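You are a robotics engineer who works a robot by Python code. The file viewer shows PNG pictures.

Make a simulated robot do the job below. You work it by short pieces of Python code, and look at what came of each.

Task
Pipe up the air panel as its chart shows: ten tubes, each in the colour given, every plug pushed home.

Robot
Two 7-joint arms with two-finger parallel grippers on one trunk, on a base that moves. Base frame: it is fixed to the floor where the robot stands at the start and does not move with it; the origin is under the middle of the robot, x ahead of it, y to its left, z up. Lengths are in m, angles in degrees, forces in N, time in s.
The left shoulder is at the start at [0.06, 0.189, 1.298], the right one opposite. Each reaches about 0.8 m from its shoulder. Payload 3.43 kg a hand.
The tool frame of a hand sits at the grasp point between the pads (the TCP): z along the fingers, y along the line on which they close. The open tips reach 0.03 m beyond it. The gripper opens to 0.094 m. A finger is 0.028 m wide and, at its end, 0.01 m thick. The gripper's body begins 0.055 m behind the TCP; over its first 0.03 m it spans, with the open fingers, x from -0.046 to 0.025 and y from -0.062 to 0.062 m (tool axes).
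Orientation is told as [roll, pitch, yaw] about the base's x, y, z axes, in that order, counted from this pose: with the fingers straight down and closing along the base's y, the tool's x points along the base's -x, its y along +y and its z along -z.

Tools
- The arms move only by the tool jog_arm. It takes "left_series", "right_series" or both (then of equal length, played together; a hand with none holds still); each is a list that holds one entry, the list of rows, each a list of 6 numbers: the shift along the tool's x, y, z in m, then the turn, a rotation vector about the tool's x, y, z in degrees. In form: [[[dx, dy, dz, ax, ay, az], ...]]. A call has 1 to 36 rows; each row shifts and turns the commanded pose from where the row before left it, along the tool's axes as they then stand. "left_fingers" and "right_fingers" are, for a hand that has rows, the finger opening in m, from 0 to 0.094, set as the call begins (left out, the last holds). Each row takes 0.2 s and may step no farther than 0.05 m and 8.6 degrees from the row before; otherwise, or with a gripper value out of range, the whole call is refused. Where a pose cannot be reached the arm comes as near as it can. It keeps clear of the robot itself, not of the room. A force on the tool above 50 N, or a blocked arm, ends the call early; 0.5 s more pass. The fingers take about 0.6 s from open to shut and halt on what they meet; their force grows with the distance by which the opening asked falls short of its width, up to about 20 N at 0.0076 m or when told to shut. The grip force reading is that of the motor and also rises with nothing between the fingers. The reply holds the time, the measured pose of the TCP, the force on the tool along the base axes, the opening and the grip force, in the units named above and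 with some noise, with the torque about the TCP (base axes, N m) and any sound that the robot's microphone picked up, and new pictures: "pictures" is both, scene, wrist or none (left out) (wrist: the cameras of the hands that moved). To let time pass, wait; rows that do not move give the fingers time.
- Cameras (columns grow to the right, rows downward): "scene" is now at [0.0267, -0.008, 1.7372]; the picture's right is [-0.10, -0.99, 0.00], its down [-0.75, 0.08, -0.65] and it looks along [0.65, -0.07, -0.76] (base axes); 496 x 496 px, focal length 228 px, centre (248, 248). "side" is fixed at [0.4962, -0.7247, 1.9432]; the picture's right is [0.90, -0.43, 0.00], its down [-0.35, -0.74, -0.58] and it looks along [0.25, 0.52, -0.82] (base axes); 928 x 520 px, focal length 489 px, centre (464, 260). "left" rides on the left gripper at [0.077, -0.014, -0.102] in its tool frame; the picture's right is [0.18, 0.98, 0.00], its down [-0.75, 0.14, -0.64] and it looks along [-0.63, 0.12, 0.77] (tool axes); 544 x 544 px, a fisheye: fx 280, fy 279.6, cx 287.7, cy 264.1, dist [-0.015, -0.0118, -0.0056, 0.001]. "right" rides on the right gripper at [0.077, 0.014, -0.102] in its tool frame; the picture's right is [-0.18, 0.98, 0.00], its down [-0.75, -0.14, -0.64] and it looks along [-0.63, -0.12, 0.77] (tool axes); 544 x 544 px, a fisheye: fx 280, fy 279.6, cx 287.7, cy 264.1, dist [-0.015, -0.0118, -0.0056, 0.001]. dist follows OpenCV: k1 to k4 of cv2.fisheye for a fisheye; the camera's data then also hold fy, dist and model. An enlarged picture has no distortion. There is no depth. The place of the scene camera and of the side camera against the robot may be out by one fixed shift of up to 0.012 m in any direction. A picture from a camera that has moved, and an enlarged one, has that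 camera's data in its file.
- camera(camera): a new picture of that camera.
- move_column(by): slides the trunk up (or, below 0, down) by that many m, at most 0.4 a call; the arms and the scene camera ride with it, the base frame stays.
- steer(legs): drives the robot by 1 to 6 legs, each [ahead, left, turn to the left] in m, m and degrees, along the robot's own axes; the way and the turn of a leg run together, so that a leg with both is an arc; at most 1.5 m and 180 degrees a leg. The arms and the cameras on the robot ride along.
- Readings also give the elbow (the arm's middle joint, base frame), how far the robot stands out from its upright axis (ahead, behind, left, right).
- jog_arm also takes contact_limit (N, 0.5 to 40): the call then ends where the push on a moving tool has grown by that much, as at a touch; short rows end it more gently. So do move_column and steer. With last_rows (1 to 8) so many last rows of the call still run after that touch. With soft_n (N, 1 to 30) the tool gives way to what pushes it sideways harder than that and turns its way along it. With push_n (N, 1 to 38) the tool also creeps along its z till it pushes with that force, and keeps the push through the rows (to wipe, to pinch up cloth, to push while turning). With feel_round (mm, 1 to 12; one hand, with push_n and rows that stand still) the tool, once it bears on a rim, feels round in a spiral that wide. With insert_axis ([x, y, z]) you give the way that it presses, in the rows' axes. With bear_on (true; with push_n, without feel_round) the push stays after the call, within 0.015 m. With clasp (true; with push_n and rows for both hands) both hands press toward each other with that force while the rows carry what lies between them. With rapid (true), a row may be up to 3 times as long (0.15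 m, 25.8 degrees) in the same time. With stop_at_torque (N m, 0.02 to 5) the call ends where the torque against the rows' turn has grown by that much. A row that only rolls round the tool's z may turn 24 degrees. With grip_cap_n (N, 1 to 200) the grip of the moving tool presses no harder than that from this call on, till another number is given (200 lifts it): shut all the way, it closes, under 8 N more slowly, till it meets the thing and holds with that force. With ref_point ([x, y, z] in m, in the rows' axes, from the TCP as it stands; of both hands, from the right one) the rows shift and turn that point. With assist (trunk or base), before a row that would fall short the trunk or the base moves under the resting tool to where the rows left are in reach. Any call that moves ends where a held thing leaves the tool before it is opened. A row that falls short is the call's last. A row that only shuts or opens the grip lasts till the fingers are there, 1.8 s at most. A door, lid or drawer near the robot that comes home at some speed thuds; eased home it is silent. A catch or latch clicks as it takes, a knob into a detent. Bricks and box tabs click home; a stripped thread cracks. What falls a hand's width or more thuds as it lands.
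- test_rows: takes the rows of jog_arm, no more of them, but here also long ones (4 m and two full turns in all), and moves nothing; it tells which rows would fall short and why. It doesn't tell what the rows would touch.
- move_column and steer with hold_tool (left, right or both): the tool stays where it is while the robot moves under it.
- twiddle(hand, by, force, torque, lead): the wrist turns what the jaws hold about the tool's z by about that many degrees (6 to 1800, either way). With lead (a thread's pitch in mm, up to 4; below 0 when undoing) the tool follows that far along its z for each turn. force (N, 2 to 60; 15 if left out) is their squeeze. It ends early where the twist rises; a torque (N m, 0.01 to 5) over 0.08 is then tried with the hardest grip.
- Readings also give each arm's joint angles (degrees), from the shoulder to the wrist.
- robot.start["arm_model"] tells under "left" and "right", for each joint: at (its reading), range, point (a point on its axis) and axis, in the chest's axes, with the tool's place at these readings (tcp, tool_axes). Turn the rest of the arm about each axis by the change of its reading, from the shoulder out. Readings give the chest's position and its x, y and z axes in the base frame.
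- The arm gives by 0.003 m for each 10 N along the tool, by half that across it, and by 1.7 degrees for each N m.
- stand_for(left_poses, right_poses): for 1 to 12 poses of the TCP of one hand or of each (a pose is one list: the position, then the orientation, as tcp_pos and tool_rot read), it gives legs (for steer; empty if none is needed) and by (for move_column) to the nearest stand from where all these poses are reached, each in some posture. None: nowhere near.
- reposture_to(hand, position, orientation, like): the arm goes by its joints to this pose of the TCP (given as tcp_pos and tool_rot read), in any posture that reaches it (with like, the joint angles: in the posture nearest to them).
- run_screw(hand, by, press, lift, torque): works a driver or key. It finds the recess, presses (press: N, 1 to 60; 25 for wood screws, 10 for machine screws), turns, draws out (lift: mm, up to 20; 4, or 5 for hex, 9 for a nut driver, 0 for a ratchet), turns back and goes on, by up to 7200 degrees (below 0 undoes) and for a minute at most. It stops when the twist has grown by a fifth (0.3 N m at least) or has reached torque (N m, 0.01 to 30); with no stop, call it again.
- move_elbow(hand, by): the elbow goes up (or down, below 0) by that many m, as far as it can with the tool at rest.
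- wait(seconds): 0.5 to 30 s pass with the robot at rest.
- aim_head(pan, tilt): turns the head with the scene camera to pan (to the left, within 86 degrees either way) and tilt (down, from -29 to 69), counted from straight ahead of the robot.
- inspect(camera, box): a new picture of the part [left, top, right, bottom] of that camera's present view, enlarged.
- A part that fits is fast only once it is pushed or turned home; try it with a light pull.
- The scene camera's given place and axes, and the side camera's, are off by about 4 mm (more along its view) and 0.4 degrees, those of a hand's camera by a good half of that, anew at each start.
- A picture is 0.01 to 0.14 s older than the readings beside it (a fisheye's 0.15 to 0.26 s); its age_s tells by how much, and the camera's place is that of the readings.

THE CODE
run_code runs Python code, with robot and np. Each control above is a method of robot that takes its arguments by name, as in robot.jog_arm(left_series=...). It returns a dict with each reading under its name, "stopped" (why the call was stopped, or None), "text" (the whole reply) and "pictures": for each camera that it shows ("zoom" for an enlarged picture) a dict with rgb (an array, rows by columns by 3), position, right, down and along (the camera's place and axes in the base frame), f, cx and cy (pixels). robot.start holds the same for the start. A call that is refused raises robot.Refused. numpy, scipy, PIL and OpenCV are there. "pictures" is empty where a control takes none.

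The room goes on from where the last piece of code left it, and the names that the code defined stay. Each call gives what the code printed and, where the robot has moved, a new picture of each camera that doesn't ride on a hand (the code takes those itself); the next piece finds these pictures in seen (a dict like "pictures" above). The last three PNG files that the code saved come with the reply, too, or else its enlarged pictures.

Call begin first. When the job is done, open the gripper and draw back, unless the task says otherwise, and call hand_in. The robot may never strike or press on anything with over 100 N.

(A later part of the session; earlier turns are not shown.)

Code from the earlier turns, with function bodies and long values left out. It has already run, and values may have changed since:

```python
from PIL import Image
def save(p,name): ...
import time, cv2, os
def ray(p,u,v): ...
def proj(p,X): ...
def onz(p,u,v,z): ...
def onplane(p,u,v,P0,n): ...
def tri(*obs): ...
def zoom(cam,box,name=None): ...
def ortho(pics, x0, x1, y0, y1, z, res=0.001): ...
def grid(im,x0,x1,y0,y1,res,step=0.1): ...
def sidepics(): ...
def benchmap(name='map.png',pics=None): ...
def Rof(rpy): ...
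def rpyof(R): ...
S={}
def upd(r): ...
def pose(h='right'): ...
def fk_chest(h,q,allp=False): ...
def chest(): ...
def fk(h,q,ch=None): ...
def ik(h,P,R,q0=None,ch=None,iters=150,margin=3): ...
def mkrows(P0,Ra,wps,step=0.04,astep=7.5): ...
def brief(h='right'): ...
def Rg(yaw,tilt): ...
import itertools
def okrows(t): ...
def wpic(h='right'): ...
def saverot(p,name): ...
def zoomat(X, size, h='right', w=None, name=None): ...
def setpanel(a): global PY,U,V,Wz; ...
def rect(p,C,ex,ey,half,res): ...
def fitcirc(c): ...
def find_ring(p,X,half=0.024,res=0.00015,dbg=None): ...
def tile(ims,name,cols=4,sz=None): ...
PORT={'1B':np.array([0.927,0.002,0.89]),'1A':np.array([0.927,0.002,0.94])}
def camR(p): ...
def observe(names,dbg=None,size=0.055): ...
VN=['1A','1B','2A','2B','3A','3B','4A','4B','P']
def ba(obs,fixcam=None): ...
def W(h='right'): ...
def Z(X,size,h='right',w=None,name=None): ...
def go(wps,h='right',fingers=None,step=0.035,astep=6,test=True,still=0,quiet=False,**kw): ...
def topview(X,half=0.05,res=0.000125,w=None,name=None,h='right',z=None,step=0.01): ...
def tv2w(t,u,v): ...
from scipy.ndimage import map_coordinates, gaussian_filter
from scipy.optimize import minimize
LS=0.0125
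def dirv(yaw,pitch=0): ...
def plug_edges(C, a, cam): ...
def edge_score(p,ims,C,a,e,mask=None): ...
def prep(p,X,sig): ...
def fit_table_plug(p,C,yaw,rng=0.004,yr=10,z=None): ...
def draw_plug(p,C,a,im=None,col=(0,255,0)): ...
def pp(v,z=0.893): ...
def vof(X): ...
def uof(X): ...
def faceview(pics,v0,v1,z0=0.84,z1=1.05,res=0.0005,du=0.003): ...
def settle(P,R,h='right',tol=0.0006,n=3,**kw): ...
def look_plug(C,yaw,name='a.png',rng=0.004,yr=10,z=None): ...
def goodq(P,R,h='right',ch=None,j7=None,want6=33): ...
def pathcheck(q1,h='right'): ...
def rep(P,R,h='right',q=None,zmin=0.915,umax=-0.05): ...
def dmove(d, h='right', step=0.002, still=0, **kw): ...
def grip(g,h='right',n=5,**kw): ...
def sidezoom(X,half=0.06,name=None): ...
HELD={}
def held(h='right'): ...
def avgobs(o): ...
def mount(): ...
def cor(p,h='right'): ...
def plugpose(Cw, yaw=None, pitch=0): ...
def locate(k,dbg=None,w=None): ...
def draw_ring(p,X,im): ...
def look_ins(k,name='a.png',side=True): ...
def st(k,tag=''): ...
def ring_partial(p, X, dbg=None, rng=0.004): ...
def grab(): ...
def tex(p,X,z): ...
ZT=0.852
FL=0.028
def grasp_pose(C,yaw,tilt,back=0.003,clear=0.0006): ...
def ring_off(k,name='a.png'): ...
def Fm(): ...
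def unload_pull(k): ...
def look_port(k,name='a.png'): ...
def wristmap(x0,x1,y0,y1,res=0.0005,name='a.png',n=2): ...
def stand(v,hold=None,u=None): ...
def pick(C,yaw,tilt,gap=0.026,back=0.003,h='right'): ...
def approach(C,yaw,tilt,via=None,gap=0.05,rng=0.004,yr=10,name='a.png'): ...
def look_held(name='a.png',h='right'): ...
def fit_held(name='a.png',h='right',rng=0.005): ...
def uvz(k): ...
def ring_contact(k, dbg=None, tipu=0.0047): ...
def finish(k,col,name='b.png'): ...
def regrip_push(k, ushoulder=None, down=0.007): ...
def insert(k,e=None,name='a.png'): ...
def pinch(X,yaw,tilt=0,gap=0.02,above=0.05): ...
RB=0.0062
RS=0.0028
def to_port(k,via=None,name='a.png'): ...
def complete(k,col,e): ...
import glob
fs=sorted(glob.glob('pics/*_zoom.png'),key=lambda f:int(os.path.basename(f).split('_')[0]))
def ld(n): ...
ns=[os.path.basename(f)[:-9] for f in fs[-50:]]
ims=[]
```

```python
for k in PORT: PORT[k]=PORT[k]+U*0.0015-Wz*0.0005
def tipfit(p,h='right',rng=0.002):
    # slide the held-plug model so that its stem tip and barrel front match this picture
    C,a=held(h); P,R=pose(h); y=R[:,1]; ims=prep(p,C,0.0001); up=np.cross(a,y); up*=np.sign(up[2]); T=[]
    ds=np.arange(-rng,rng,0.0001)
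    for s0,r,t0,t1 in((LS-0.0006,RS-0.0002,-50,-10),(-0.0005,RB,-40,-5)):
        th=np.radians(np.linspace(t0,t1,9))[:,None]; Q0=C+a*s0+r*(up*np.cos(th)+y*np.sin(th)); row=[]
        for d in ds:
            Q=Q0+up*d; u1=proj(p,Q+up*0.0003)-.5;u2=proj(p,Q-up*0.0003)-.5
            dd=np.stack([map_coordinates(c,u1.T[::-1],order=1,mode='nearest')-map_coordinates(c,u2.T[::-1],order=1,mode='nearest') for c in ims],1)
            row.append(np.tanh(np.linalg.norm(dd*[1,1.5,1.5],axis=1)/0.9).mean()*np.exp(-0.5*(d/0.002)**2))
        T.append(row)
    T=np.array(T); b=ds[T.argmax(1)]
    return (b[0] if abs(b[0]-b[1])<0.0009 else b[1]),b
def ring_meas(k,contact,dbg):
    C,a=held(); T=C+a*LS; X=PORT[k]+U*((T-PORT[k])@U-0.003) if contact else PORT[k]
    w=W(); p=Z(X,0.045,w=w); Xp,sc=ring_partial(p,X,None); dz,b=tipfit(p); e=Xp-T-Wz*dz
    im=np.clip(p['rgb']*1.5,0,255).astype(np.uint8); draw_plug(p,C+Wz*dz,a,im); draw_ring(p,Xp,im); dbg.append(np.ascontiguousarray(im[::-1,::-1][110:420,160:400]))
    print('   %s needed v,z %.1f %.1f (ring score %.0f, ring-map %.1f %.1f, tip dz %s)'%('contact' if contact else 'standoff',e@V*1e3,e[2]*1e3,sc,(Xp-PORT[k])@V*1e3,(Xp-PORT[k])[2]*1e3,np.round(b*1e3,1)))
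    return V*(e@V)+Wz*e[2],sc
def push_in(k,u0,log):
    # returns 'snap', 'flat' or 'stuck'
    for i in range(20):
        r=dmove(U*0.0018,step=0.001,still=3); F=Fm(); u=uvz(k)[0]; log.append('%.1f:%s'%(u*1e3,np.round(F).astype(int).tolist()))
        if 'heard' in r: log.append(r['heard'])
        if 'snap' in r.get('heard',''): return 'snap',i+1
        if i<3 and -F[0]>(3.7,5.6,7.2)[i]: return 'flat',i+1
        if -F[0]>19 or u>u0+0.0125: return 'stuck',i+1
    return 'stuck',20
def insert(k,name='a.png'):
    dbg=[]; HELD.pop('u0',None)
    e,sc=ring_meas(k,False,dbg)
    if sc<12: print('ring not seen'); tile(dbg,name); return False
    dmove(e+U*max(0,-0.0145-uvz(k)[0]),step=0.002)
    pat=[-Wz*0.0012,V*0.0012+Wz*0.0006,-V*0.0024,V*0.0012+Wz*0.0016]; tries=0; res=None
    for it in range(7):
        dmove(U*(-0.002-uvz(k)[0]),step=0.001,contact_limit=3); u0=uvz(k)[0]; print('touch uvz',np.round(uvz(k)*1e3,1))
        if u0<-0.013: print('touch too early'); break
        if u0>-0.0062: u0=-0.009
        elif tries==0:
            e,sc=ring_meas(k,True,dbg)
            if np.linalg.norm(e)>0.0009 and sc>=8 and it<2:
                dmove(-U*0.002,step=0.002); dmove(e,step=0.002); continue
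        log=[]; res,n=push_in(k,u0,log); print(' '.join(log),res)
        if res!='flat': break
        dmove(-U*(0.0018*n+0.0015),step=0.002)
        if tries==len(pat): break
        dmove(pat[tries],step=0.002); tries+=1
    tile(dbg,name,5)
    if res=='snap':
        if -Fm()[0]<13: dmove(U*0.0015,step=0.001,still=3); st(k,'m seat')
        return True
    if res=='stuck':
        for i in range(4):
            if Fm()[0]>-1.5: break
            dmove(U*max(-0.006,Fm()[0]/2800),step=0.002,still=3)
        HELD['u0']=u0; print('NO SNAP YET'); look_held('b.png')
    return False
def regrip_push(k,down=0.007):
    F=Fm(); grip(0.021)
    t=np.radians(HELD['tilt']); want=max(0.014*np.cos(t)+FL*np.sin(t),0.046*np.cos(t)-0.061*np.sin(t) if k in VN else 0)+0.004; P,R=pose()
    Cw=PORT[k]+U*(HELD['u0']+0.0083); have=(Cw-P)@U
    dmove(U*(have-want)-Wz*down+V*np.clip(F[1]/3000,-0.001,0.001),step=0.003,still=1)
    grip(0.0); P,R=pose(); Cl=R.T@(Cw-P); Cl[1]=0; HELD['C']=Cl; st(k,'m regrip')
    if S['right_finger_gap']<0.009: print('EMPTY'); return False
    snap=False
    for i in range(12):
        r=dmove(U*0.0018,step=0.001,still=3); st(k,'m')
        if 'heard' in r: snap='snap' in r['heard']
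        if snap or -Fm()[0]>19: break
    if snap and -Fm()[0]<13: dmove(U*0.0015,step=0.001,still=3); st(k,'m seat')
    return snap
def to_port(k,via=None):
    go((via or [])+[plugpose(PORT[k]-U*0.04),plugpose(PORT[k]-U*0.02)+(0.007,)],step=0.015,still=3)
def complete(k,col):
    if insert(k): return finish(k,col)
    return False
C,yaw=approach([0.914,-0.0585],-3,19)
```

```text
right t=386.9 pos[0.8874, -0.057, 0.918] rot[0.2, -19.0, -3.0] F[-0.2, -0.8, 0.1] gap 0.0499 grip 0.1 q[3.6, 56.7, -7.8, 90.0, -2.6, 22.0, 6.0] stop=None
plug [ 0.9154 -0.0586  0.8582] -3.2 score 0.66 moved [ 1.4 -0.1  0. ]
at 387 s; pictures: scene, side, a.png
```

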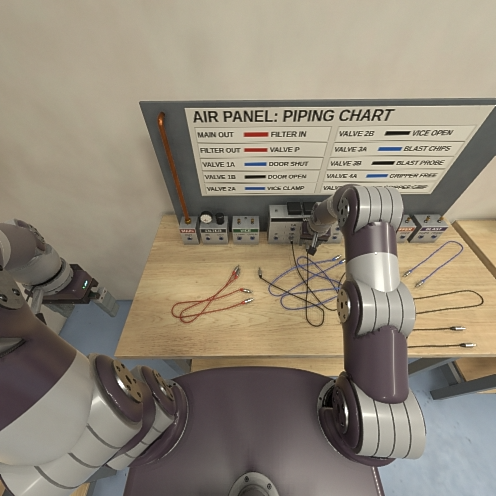

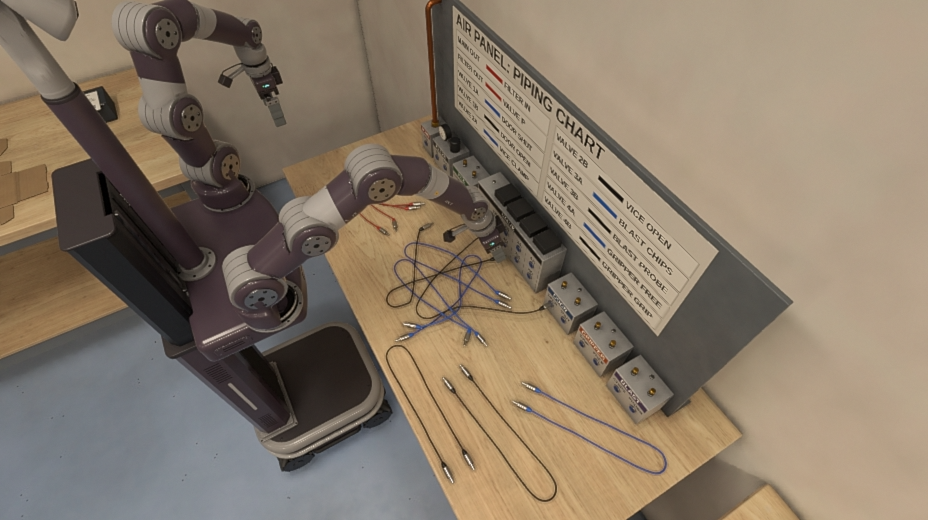

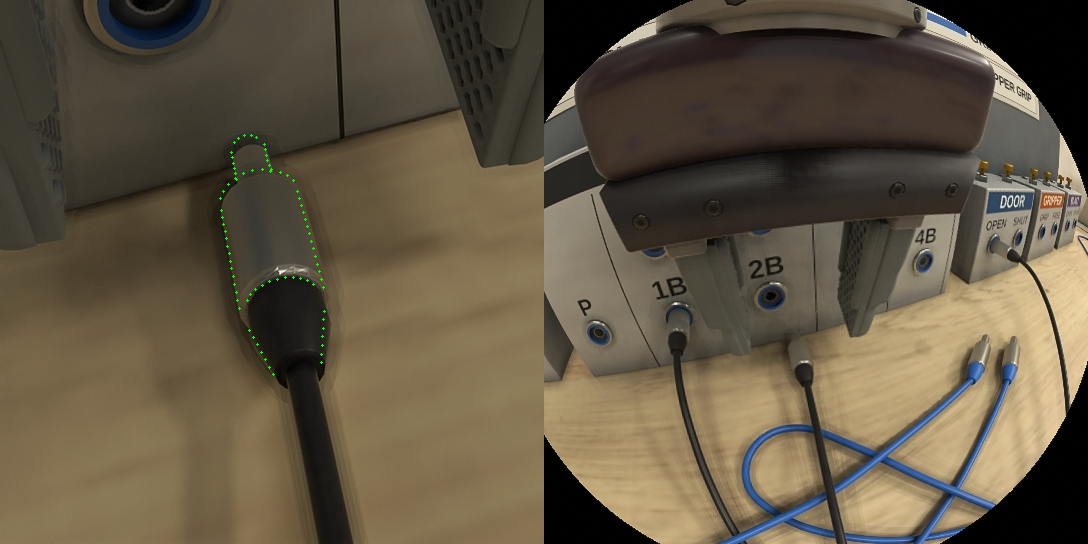

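```python
ok=pick(C,yaw,19,gap=0.024,back=0.0); print(ok)
if ok:
    dmove(-U*0.012+Wz*0.004,step=0.004); dmove(-U*0.02+Wz*0.025,step=0.01,still=3); HELD['C'][1]=0.0003; fit_held('b.png')
```

```text
touch True dz vs plan -0.0 xy err [ 0.9 -1.2]
grip 0.0114 19.7
plug in tool [-11.2356   0.5186  30.4135]
True
held shift 1.2 mm per-edge [-2.2 -0.6  1.2] [0.32 0.32 0.83]
shoulder ahead of finger corner -0.7 mm, of box -2.0 mm
at 397 s; pictures: scene, side, b.png
```

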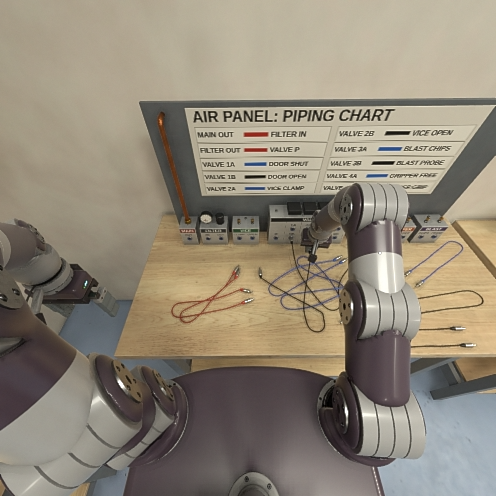

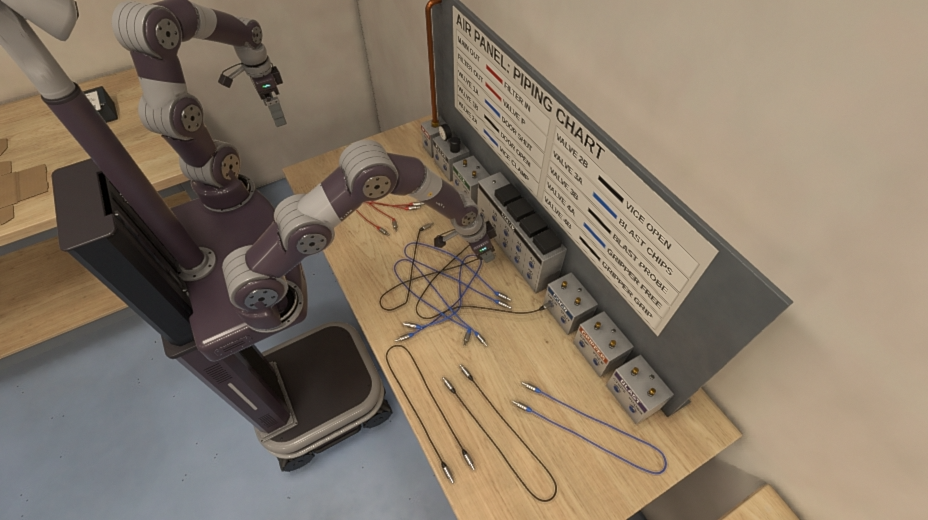

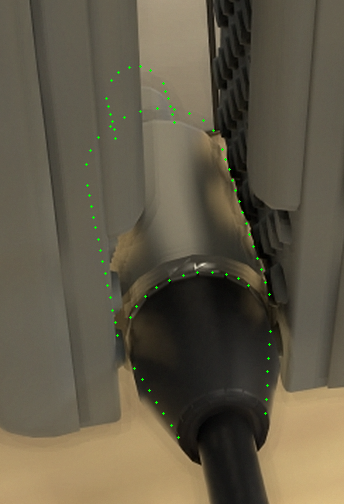

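```python
def putdown(X,yaw,via=None):
    P,R=plugpose([X[0],X[1],ZT+RB],yaw)
    go((via or [])+[(P+[0,0,0.02],R),(P+[0,0,0.006],R,0.005)],step=0.015,quiet=True)
    dmove([0,0,-0.008],step=0.001,contact_limit=2.0); dmove([0,0,0.0008]); grip(0.024,n=4); dmove([0,0,0.035],step=0.01); grip(0.05,n=4)
putdown([0.898,-0.062],3)
C,yaw=look_plug(np.array([0.897,-0.062,ZT+RB]),3)
```

```text
plug [ 0.8953 -0.066   0.8582] -0.5 score 0.57 moved [-1.7 -4.   0. ]
at 404 s; pictures: scene, side, a.png
```

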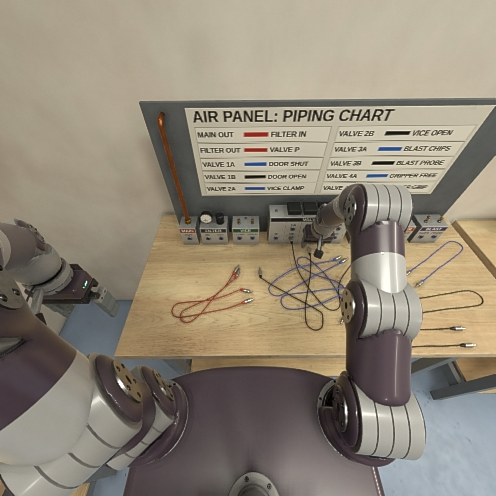

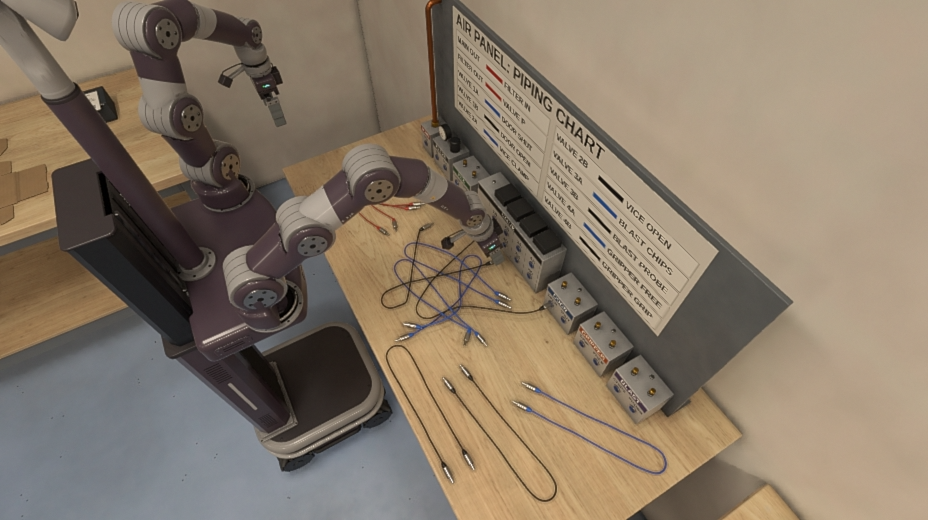

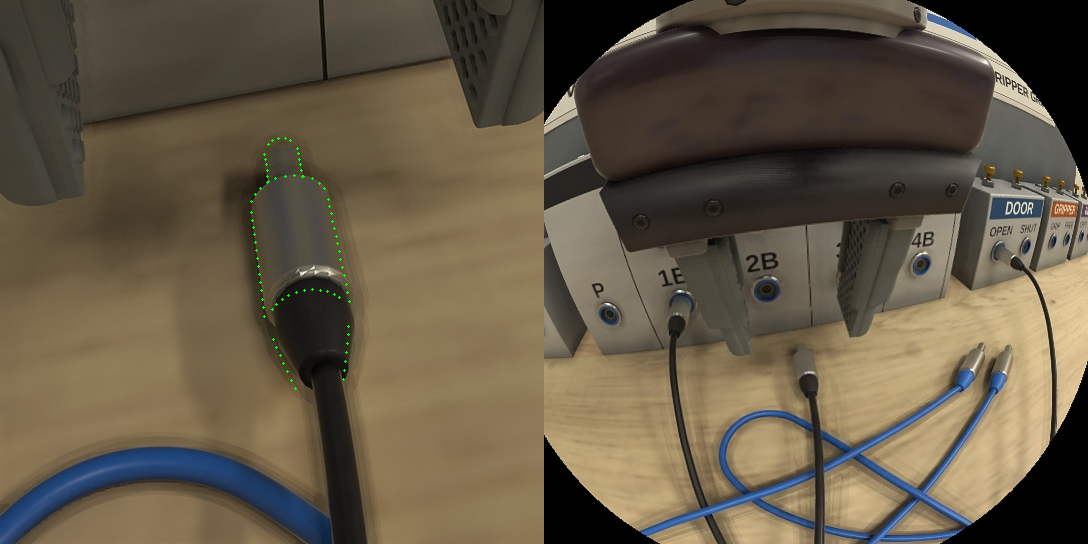

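```python
go([([0.85,-0.06,0.98],Rg(5,15)),([0.74,0.15,0.95],Rg(0,0))],fingers=0.094,still=3)
w=W(); X=np.array([0.691,0.168,ZT+RB]); p=Z(X,0.07,w=w); print(p['position'],p['f'])
C,yw,sc=fit_table_plug(p,np.array([0.690,0.158,ZT+RB]),-97); print(C,yw,sc)
a=dirv(yw); l=np.array([a[1],-a[0],0]); im=rect(p,C-a*0.011,a,l,0.028,0.00005)[360:760]; im=np.ascontiguousarray(im)
for s_ in range(-38,17,1):
    u=int((s_*0.001+0.011+0.028)/0.00005); cv2.line(im,(u,0),(u,14 if s_%5==0 else 6),(0,255,0))
    if s_%5==0: cv2.putText(im,str(s_),(u-10,28),0,0.45,(0,255,0))
Image.fromarray(im).save('a.png')
```

```text
right t=406.7 pos[0.7394, 0.1483, 0.9516] rot[0.0, 0.0, 0.3] F[0.4, 0.5, 0.2] gap 0.0931 grip 0.1 q[-23.4, 45.2, -3.7, 96.9, 0.1, 41.6, 27.5] stop=None
[0.6629 0.1613 1.0516] 969.7
[0.6918 0.1584 0.8582] -100.7232848913953 0.7415348211262439
at 407 s; pictures: scene, side, a.png
```

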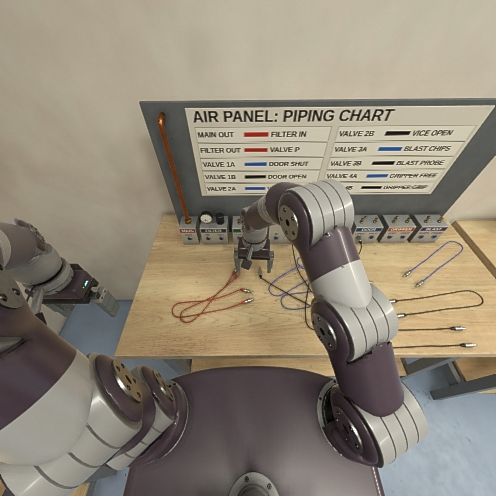

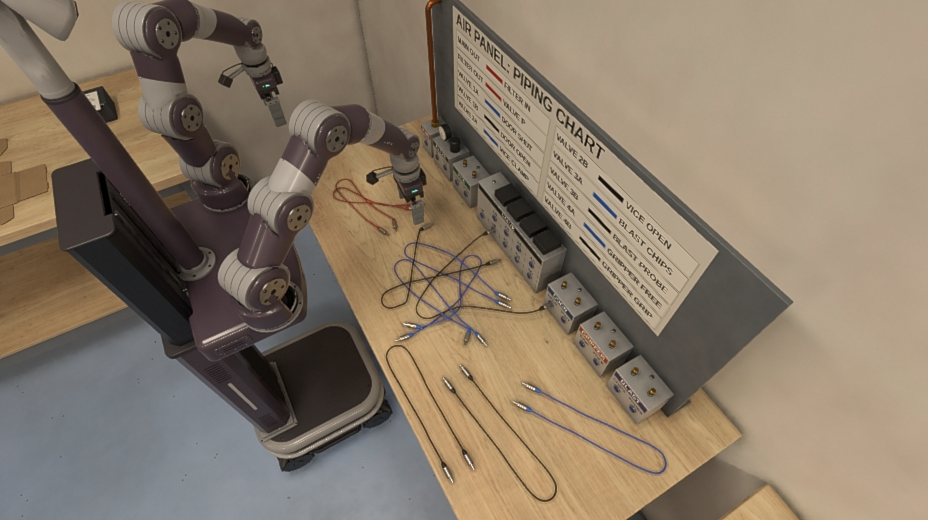

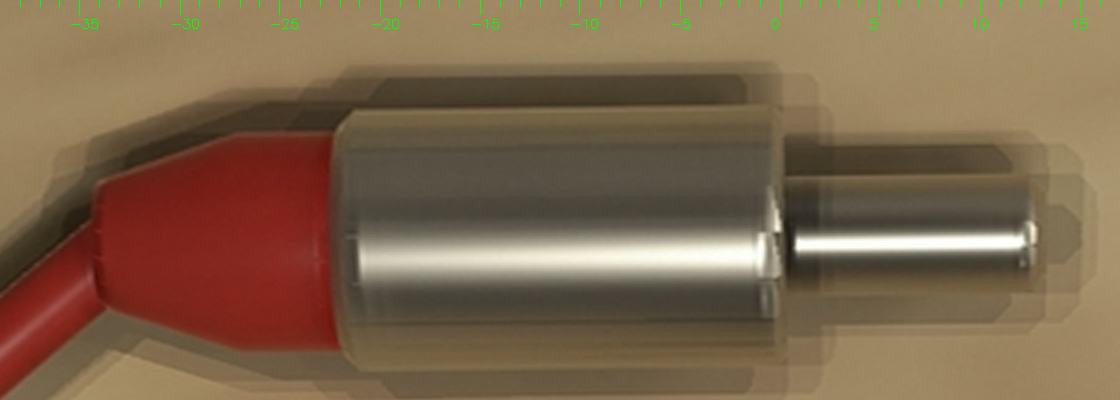

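```python
RB=0.0065; LB=0.0224; LS=0.013; RS=0.003; SE=0.0343
def plug_edges(C,a,cam):
    v=cam-C; v=v-(v@a)*a; d=np.linalg.norm(v); v/=d; s=np.cross(a,v); P=[];N=[];Wt=[]
    def side(s0,s1,r0,r1,n,wt):
        t=np.linspace(0,1,n)[:,None]; r=r0+(r1-r0)*t
        for sg in(1,-1): P.append(C+a*(s0+(s1-s0)*t)+s*sg*r+v*r*r/d); N.append(np.tile(s*sg,(n,1))); Wt.append(np.full(n,wt))
    def arc(s0,r,n,wt,t0,t1):
        th=np.radians(np.linspace(t0,t1,n))[:,None]; P.append(C+a*s0+r*(v*np.cos(th)+s*np.sin(th))); N.append(np.tile(a,(n,1))); Wt.append(np.full(n,wt))
    side(-0.0012,-LB+0.0012,RB,RB,12,0.8); side(0.006,LS-0.001,RS,RS,5,0.8); side(-LB-0.001,-0.027,0.0055,0.0055,3,1); side(-0.028,-SE+0.0005,0.00515,0.0032,5,1)
    arc(-LB,0.0055,13,1.2,-60,60); arc(-0.0009,RB,11,1,-65,65); arc(LS-0.0007,RS,6,1.2,-50,50)
    if (cam-C)@a<0: arc(-SE,0.003,2,1,115,130); arc(-SE,0.003,2,1,-115,-130)
    return np.vstack(P),np.vstack(N),np.concatenate(Wt)
def zsh(pitch): return ZT+RB+(LB*np.sin(np.radians(pitch)) if pitch>0 else 0)
def fit_table_plug(p,C,yaw,rng=0.004,yr=10,z=None):
    ims=prep(p,C,0.0004); a=dirv(yaw); l=np.array([-a[1],a[0],0]); C=np.array([C[0],C[1],0])
    def pos(x): return C+a*x[0]*1e-3+l*x[1]*1e-3+Wz*(zsh(2*x[3]) if z is None else z),dirv(yaw+3*x[2],2*x[3])
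    g=np.arange(-rng,rng+1e-9,0.001)*1e3
    c=[(edge_score(p,ims,*pos(x),0.0007),x) for x in itertools.product(g,g,np.arange(-yr,yr+.1,3.33)/3,(0,-3.5))]
    c.sort(key=lambda t:-t[0]); ims=prep(p,C+Wz*ZT,0.00018); best=None
    for _,x0 in c[:5]:
        x0=np.array(x0); r=minimize(lambda x:-edge_score(p,ims,*pos(x),0.00035)+0.004*abs(x[3])+0.02*max(0,x[3]),x0,method='Nelder-Mead',options=dict(initial_simplex=np.vstack([x0,x0+np.diag([.5,.5,.5,-.7])]),xatol=0.03,fatol=1e-4))
        if best is None or r.fun<best.fun: best=r
    x=best.x; return pos(x)[0],yaw+3*x[2],2*x[3],-best.fun
LAST={}
def look_plug(C,yaw,name='a.png',rng=0.004,yr=10,z=None):
    w=W(); p=Z(np.array(C)-dirv(yaw)*0.01,0.075,w=w)
    C2,yw,pt,sc=fit_table_plug(p,C,yaw,rng,yr,z); print('plug',C2,'yaw %.1f pitch %.1f score %.2f'%(yw,pt,sc),'moved',np.round((C2-C)*1000,1))
    im=draw_plug(p,C2,dirv(yw,pt),np.clip(p['rgb']*1.25,0,255).astype(np.uint8))[::-1,::-1]; LAST.update(C=C2,yaw=yw,pitch=pt,sc=sc)
    if name: tile([im[60:480,100:444],cv2.resize(w['rgb'][::-1,::-1],(420,420),interpolation=cv2.INTER_AREA)],name)
    return C2,yw
go(([0.80,0.0,0.98],Rg(0,10)))
C,yaw=approach([0.895,-0.066],0,14)
```

```text
right t=408.3 pos[0.8014, 0.0018, 0.9797] rot[-0.1, -9.6, 0.1] F[-1.1, -0.4, -0.4] gap 0.0931 grip 0.0 q[-4.0, 38.7, -2.1, 101.0, -2.6, 32.8, 10.4] stop=None
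right t=409.8 pos[0.8709, -0.0654, 0.9175] rot[0.0, -14.2, -0.3] F[0.0, 1.8, -0.9] gap 0.0502 grip 0.0 q[4.9, 52.7, -1.2, 86.7, 0.3, 27.5, -0.5] stop=None
plug [ 0.8958 -0.0655  0.8585] yaw 0.6 pitch -7.1 score 0.72 moved [0.8 0.5 0. ]
at 410 s; pictures: scene, side, a.png
```

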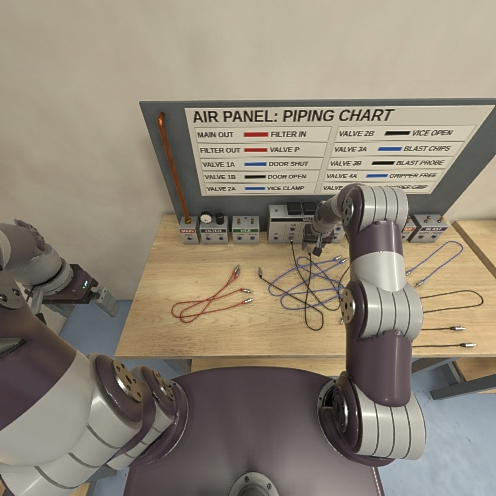

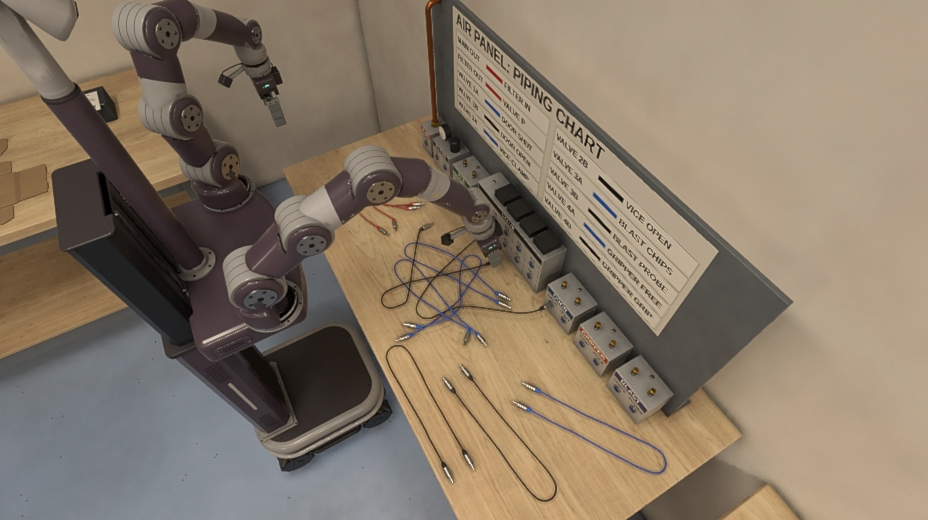

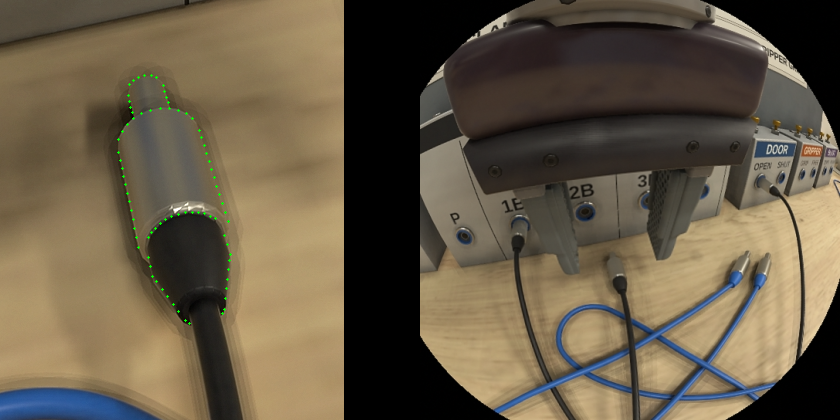

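```python
def pick(C,yaw,tilt,gap=0.025,back=0.002,h='right',pitch=0):
    th=tilt+pitch; P,R=grasp_pose(C,yaw,th,back)
    go((P+[0,0,0.008],R),h,fingers=gap,still=0,quiet=True,step=0.006,contact_limit=3)
    if S['stopped']: print('EARLY TOUCH',brief(h)); return False
    r=dmove([0,0,-0.013],h,step=0.0008,contact_limit=2.0); dz=(pose(h)[0][2]-P[2])*1000; print('touch',bool(S['stopped']),'dz vs plan %.1f'%dz,'xy err',np.round((pose(h)[0]-P)[:2]*1e3,1))
    if dz>2.0: print('HIGH TOUCH'); return False
    dmove([0,0,0.0003],h,still=1)
    Pg,Rg_=pose(h); Pg=(Pg+P)/2; Pg[2]=P[2]-0.0005; grip(0.0,h); print('grip',S[h+'_finger_gap'],S[h+'_grip_force'])
    Cl=R.T@(np.array([C[0],C[1],zsh(pitch)])-Pg); Cl[1]=0.0003
    al=R.T@dirv(yaw,pitch); al[1]=0; al/=np.linalg.norm(al)
    HELD.clear(); HELD.update(C=Cl,a=al,tilt=tilt); return 0.0095<S[h+'_finger_gap']<0.0135
def fit_held(name='b.png',h='right',rng=0.005):
    C,a=held(h); P,R=pose(h); w=W(h); p=Z(C-a*0.008,0.045,h,w); y=R[:,1]; up0=np.cross(a,y); up0*=np.sign(up0[2]); ims=prep(p,C,0.0001)
    def model(ds,pt):
        a2=a*np.cos(np.radians(pt))+up0*np.sin(np.radians(pt)); return C+a*(ds-0.018)+a2*0.018,a2
    def score(ds,pt):
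        C2,a2=model(ds,pt); up=np.cross(a2,y); up*=np.sign(up@up0); Q=[];N=[];Wt=[]
        for s0,r,t0,t1,wt in((LS-0.0007,RS,-50,-10,0.8),(-0.0009,RB,-40,-5,1),(-LB,0.0055,-50,35,1)):
            th=np.radians(np.linspace(t0,t1,9))[:,None]; Q.append(C2+a2*s0+r*(up*np.cos(th)+y*np.sin(th))); N.append(np.tile(a2,(9,1))); Wt+=[wt]*9
        th=np.radians([125,135,145,-125,-135,-145])[:,None]; Q.append(C2-a2*SE+0.003*(up*np.cos(th)+y*np.sin(th))); N.append(np.tile(a2,(6,1))); Wt+=[0.8]*6
        Q=np.vstack(Q);N=np.vstack(N); u1=proj(p,Q+N*0.0004)-.5;u2=proj(p,Q-N*0.0004)-.5
        d=np.stack([map_coordinates(c,u1.T[::-1],order=1,mode='nearest')-map_coordinates(c,u2.T[::-1],order=1,mode='nearest') for c in ims],1)
        return np.average(np.tanh(np.linalg.norm(d*[1,3,3],axis=1)/0.5),weights=Wt)
    g=[(score(ds,pt)-0.003*(ds/0.002)**2-0.006*(pt/2)**2,ds,pt) for ds in np.arange(-rng,rng,0.0002) for pt in np.arange(-6,6.1,0.5)]
    s_,ds,pt=max(g); C2,a2=model(ds,pt); HELD['C']=R.T@(C2-P); HELD['a']=R.T@a2; HELD['tilt']=np.degrees(np.arcsin(HELD['a'][2]))
    raw=np.clip(p['rgb']*1.4,0,255).astype(np.uint8); im=draw_plug(p,C2,a2,raw)[::-1,::-1]
    t=np.radians(HELD['tilt']); f=HELD['C']@HELD['a']
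    print('held: shift %.1f mm pitch %.1f score %.2f tilt %.1f; shoulder ahead of finger corner %.1f, of box %.1f'%(ds*1e3,pt,s_,HELD['tilt'],(f-0.014*np.cos(t)-FL*np.sin(t))*1e3,(f-0.046*np.cos(t)+0.061*np.sin(t))*1e3))
    if name: Image.fromarray(np.ascontiguousarray(im[60:544,130:430])).save(name)
ok=pick(C,yaw,21,back=0.002,pitch=LAST['pitch']); print(ok)
if ok:
    dmove(-U*0.01+Wz*0.03,step=0.01,still=3); fit_held('b.png')
```

```text
touch True dz vs plan -0.0 xy err [-1.9 -0.3]
grip 0.0118 20.0
True
held: shift 0.6 mm pitch -0.5 score 0.47 tilt 21.5; shoulder ahead of finger corner 3.5, of box 6.4
at 418 s; pictures: scene, side, b.png
```

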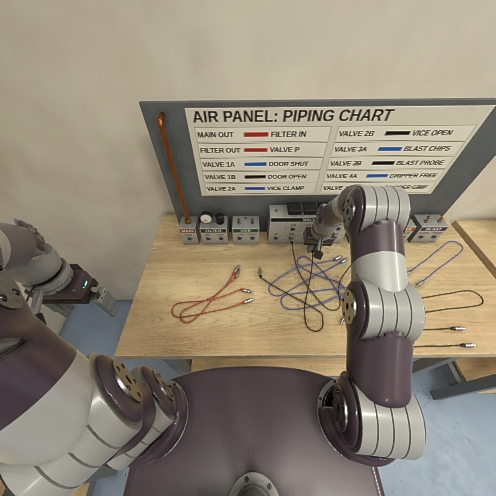

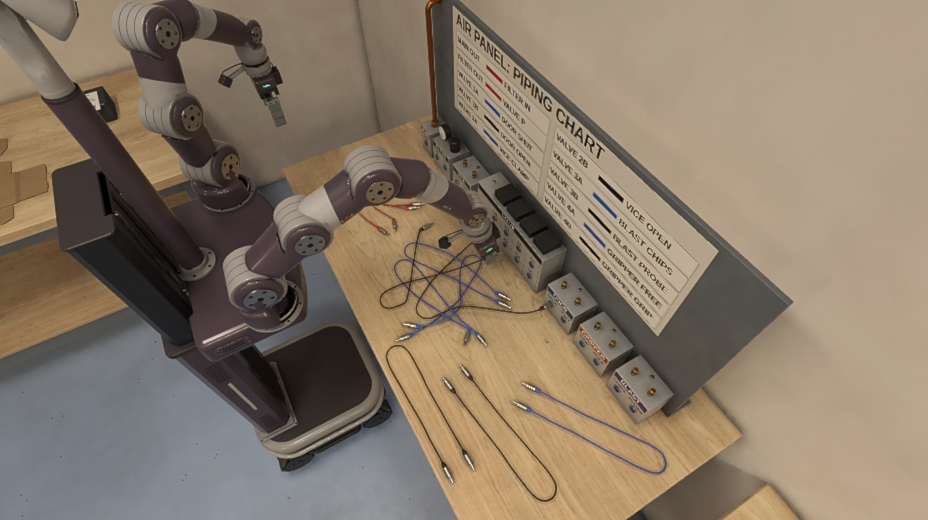

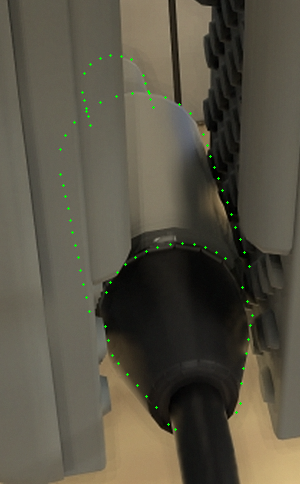

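```python
def tipfit(p,h='right',rng=0.002):
    C,a=held(h); P,R=pose(h); y=R[:,1]; ims=prep(p,C,0.0001); up=np.cross(a,y); up*=np.sign(up[2]); T=[]
    ds=np.arange(-rng,rng,0.0001)
    for s0,r,t0,t1 in((LS-0.0007,RS,-50,-10),(-0.0009,RB,-40,-5)):
        th=np.radians(np.linspace(t0,t1,9))[:,None]; Q0=C+a*s0+r*(up*np.cos(th)+y*np.sin(th)); row=[]
        for d in ds:
            Q=Q0+up*d; u1=proj(p,Q+up*0.0003)-.5;u2=proj(p,Q-up*0.0003)-.5
            dd=np.stack([map_coordinates(c,u1.T[::-1],order=1,mode='nearest')-map_coordinates(c,u2.T[::-1],order=1,mode='nearest') for c in ims],1)
            row.append(np.tanh(np.linalg.norm(dd*[1,1.5,1.5],axis=1)/0.9).mean()*np.exp(-0.5*(d/0.0015)**2))
        T.append(row)
    T=np.array(T); b=ds[T.argmax(1)]
    return (b.mean() if abs(b[0]-b[1])<0.0009 else b[np.abs(b).argmin()]),b
to_port('2B'); complete('2B','black')
```

```text
right t=420.0 pos[0.8788, -0.0525, 0.9131] rot[0.2, -21.5, 4.9] F[0.1, 0.0, -0.2] gap 0.0118 grip 20.3 q[4.1, 50.6, 2.0, 89.9, 6.6, 16.1, -10.5] stop=None
   standoff needed v,z -0.2 -0.6 (ring score 40, ring-map -0.1 0.0, tip dz [-0.1  0.1])
touch uvz [-8.3 -1.4  0.6]
   contact needed v,z -0.0 -0.7 (ring score 28, ring-map -1.5 -0.3, tip dz [-0.5  0. ])
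-8.3:[-2, 2, 0] -7.7:[-3, 0, 0] -7.1:[-5, 2, 0] -4.4:[-5, 1, 2] -4.1:[-7, 0, 2] -3.8:[-8, 0, 2] -1.7:[-10, 2, 2] -1.0:[-13, 2, 1] -0.1:[-10, 0, 1] snap snap
m seat uvz [ 2.  -0.4  0.6] F [-11.   -0.    0.9] M [-0.01, 0.19, 0.0] gap 0.0118 [] 
m pull uvz [ 1.8 -0.5  0.4] F [ 5.2 -0.4 -1. ] M [-0.01, -0.03, 0.0] gap 0.0118 [] 
DONE {'DOPEN': 'black', '1B': 'black', '2B': 'black'}
at 443 s; pictures: scene, side, a.png, b.png
```

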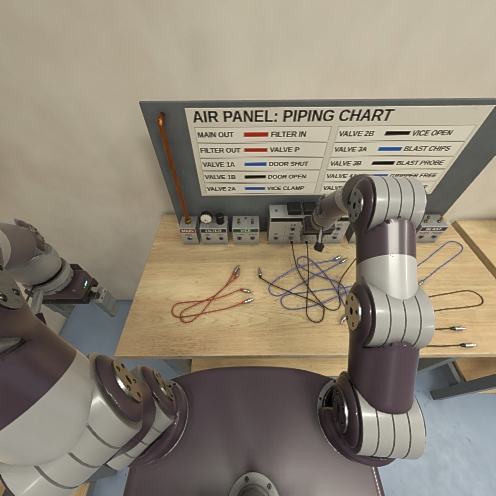

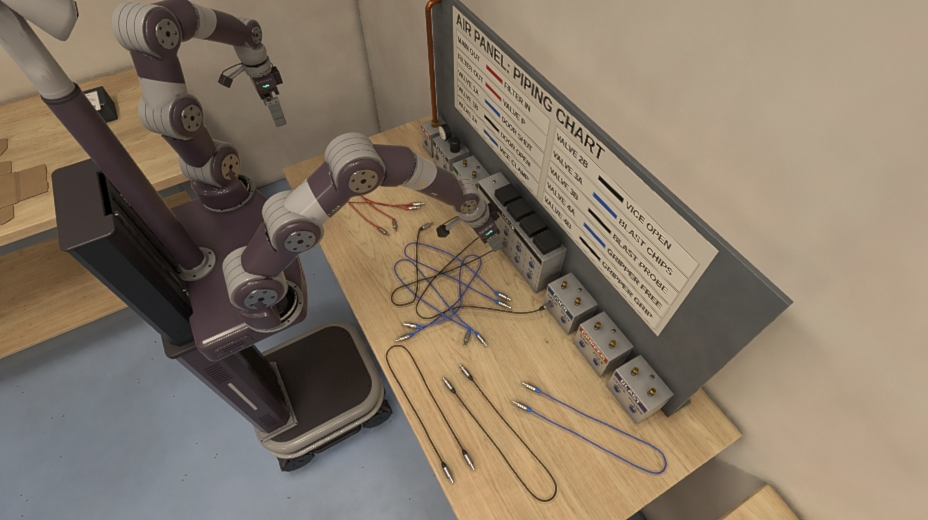

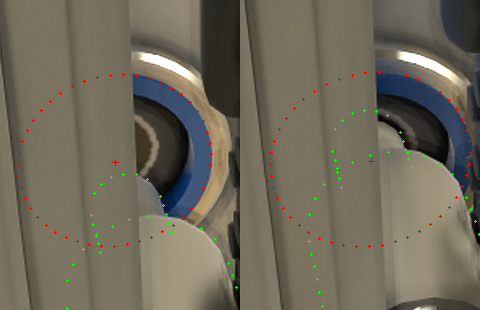

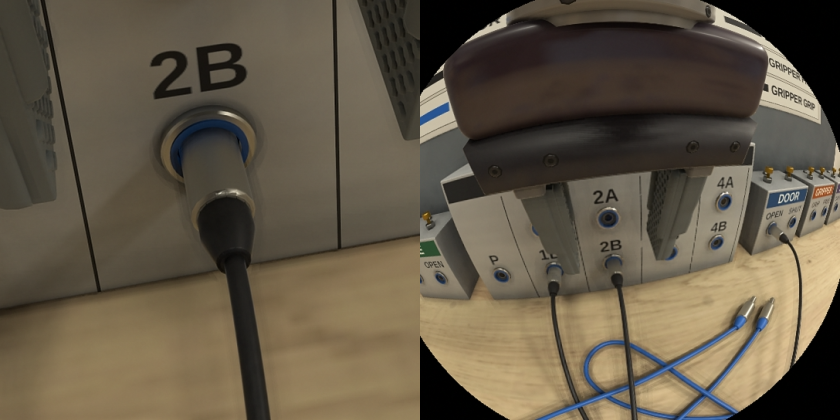

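```python
def insert(k,name='a.png'):
    dbg=[]; HELD.pop('u0',None)
    for it in range(3):
        e,sc=ring_meas(k,False,dbg)
        if sc<12: print('ring not seen'); tile(dbg,name); return False
        if np.linalg.norm(e)<0.002 or it==2: break
        dmove(e,step=0.002,still=3)
    dmove(e+U*max(0,-0.0145-uvz(k)[0]),step=0.002)
    pat=[-Wz*0.0012,V*0.0012+Wz*0.0006,-V*0.0024,V*0.0012+Wz*0.0016]; tries=0; res=None
    for it in range(7):
        dmove(U*(-0.003-uvz(k)[0]),step=0.001,contact_limit=3); u0=uvz(k)[0]; print('touch uvz',np.round(uvz(k)*1e3,1))
        if u0<-0.0135: print('touch too early'); break
        deep=u0>-0.0066; u0=min(u0,-0.009)
        log=[]; res,n=push_in(k,u0,log,deep); print(' '.join(log),res)
        if res!='flat': break
        dmove(-U*0.0018*n,step=0.002,still=3); e,sc=ring_meas(k,True,dbg); dmove(-U*0.002,step=0.002)
        if np.linalg.norm(e)>0.0008 and sc>=8 and it<2: dmove(e,step=0.002); continue
        if tries==len(pat): break
        dmove(pat[tries],step=0.002); tries+=1
    tile(dbg,name,5)
    if res=='snap':
        if -Fm()[0]<13: dmove(U*0.0015,step=0.001,still=3); st(k,'m seat')
        return True
    if res=='stuck':
        for i in range(4):
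            if Fm()[0]>-1.5: break
            dmove(U*max(-0.006,Fm()[0]/2800),step=0.002,still=3)
        HELD['u0']=u0; print('NO SNAP YET'); look_held('b.png')
    return False
def push_in(k,u0,log,deep=False):
    for i in range(20):
        r=dmove(U*0.0018,step=0.001,still=3); F=Fm(); u=uvz(k)[0]; log.append('%.1f:%s'%(u*1e3,np.round(F).astype(int).tolist()))
        if 'heard' in r: log.append(r['heard'])
        if 'snap' in r.get('heard',''): return 'snap',i+1
        if i<3 and not deep and -F[0]>(4.5,6.0,7.5)[i]: return 'flat',i+1
        if -F[0]>19 or u>u0+0.013: return 'stuck',i+1
    return 'stuck',20
go(([0.83,0.0,0.99],Rg(5,13)),quiet=True)
stand(0.25,hold='right')
C,yaw=approach([0.781,0.126],6,13,rng=0.005,yr=13.4)
```

```text
stand [0.2566, 0.2041, 4.5] u,v -0.641 0.251 None
right t=448.7 pos[0.7582, 0.1229, 0.9166] rot[-0.1, -13.1, 6.0] F[-1.3, -0.1, 0.1] gap 0.0496 grip 0.2 q[-10.4, 36.4, 9.9, 105.9, -8.0, 14.9, 16.3] stop=None
plug [0.7792 0.1281 0.8585] yaw 8.6 pitch -0.6 score 0.69 moved [-1.8  2.1  0. ]
at 449 s; pictures: scene, side, a.png
```

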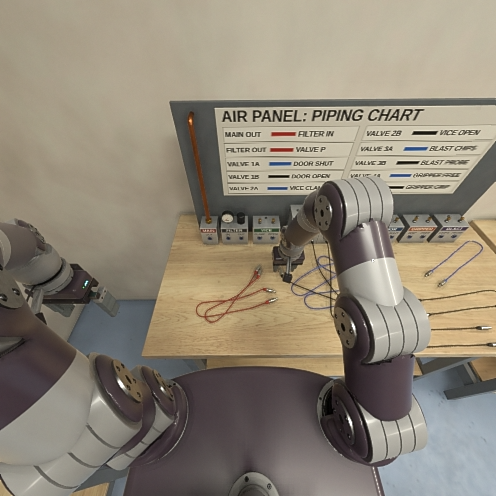

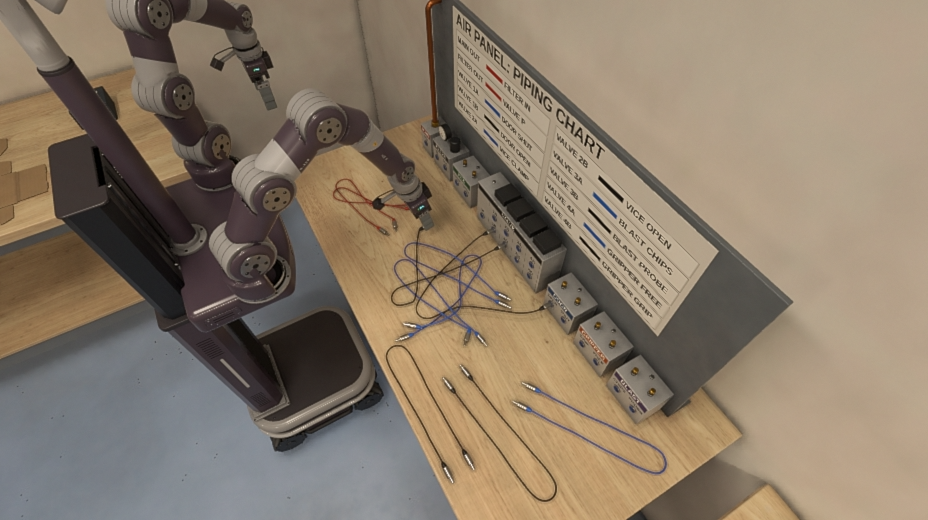

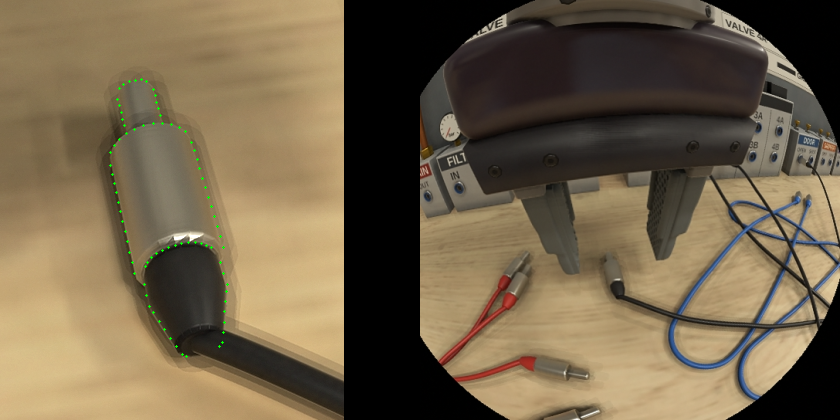

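```python
ok=pick(C,yaw,13,back=0.002); print(ok)
if ok:
    dmove(Wz*0.035,step=0.01,still=3); fit_held('c.png'); to_port('VOPEN'); complete('VOPEN','black')
```

```text
touch True dz vs plan -0.5 xy err [-0.3  1.2]
grip 0.0117 20.5
True
held: shift 0.2 mm pitch 0.5 score 0.66 tilt 12.5; shoulder ahead of finger corner 2.2, of box -9.8
right t=459.9 pos[0.8663, 0.1557, 0.9174] rot[-0.1, -12.7, 5.2] F[0.0, -0.1, -0.3] gap 0.0117 grip 19.8 q[-11.0, 55.2, 1.4, 76.5, -4.1, 34.5, 13.5] stop=None
   standoff needed v,z 3.6 2.1 (ring score 28, ring-map 2.0 4.1, tip dz [-0.1  0.2])
   standoff needed v,z -0.2 -1.8 (ring score 45, ring-map 2.0 1.8, tip dz [-0.2  1.1])
touch uvz [-7.7  1.5  0.9]
-5.7:[-2, -2, -1] -5.1:[-4, -1, -1] -3.1:[-3, -1, 0] -1.6:[-6, -1, 0] -0.6:[-8, -1, 0] -0.1:[-10, -1, 1] 2.5:[-11, -1, 0] snap snap
m seat uvz [3.7 1.5 0.9] F [-10.   -0.7   0.3] M [-0.07, 0.23, -0.05] gap 0.0114 [] 
m pull uvz [3.8 1.6 0.8] F [ 4.3 -1.6 -1. ] M [-0.04, -0.1, -0.05] gap 0.0114 [] 
DONE {'DOPEN': 'black', '1B': 'black', '2B': 'black', 'VOPEN': 'black'}
at 483 s; pictures: scene, side, c.png, a.png, b.png
```

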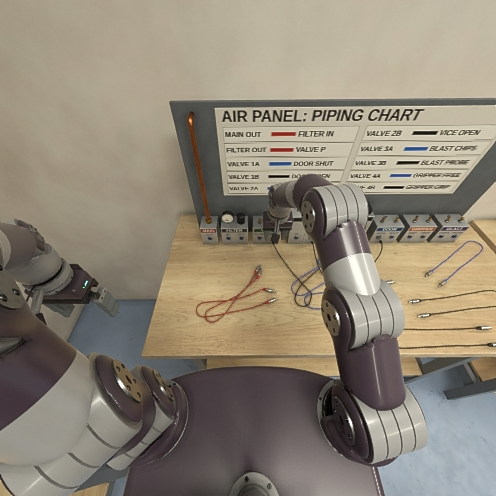

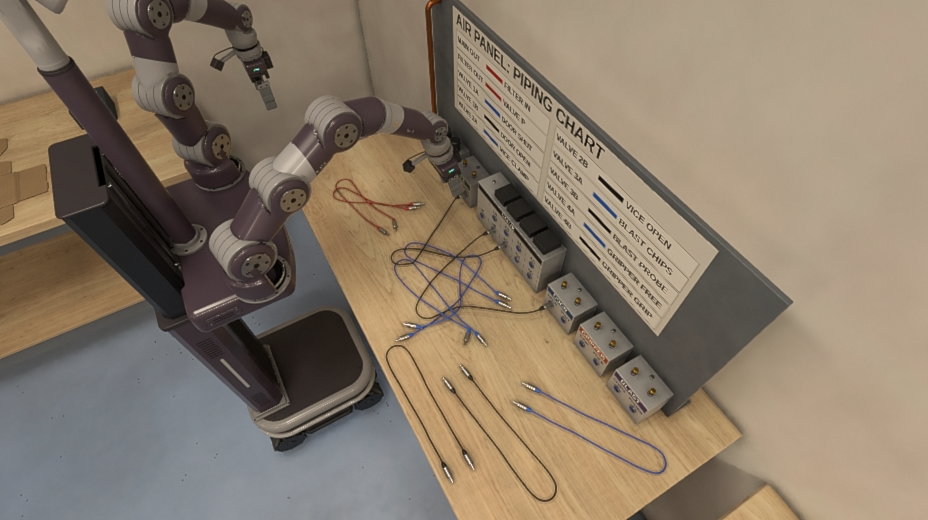

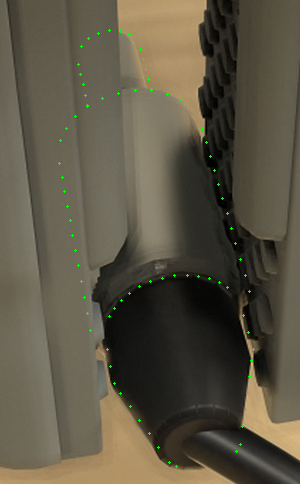

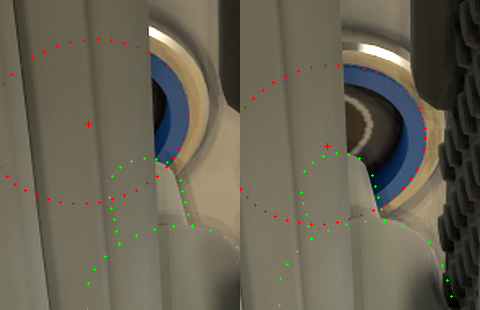

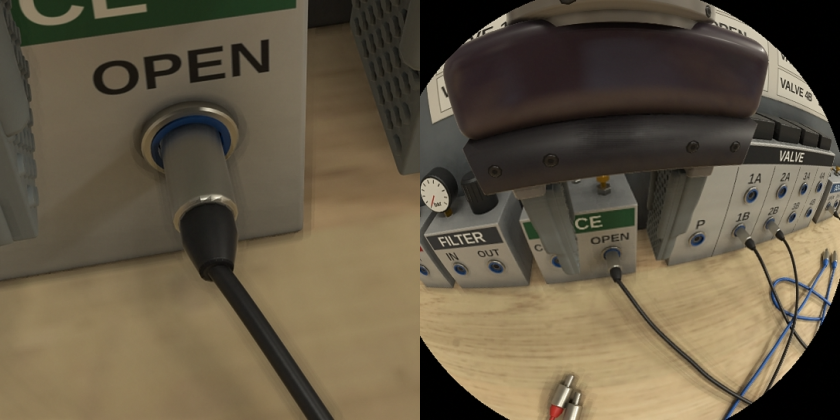

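```python
for k in ('VOPEN','CLAMP','FOUT','FIN','MAIN'): PORT[k]=PORT[k]+V*0.0017+U*0.0012+Wz*0.0005
go(([0.83,0.17,0.99],Rg(5,10)),quiet=True)
stand(0.33,hold='right')
go(([0.80,0.205,0.94],Rg(-15,0)),fingers=0.094,still=3)
w=W(); t=topview([0.775,0.21],0.05,res=0.0002,w=w); Image.fromarray(grid(t['im'],0.725,0.825,0.16,0.26,0.0002,0.02)).save('b.png')
C,yaw=look_plug(np.array([0.789,0.211,ZT+RB]),-20)
```

```text
stand [0.2498, 0.2775, 4.3] u,v -0.639 0.328 None
right t=487.2 pos[0.8005, 0.2064, 0.9385] rot[-0.2, -0.2, -15.0] F[-0.7, -0.2, -0.1] gap 0.0942 grip 0.0 q[-8.7, 48.0, 3.4, 82.3, -0.4, 46.2, 28.3] stop=None
plug [0.7881 0.2115 0.8585] yaw -20.8 pitch -3.9 score 0.83 moved [-0.9  0.5  0. ]
at 487 s; pictures: scene, side, b.png, a.png
```

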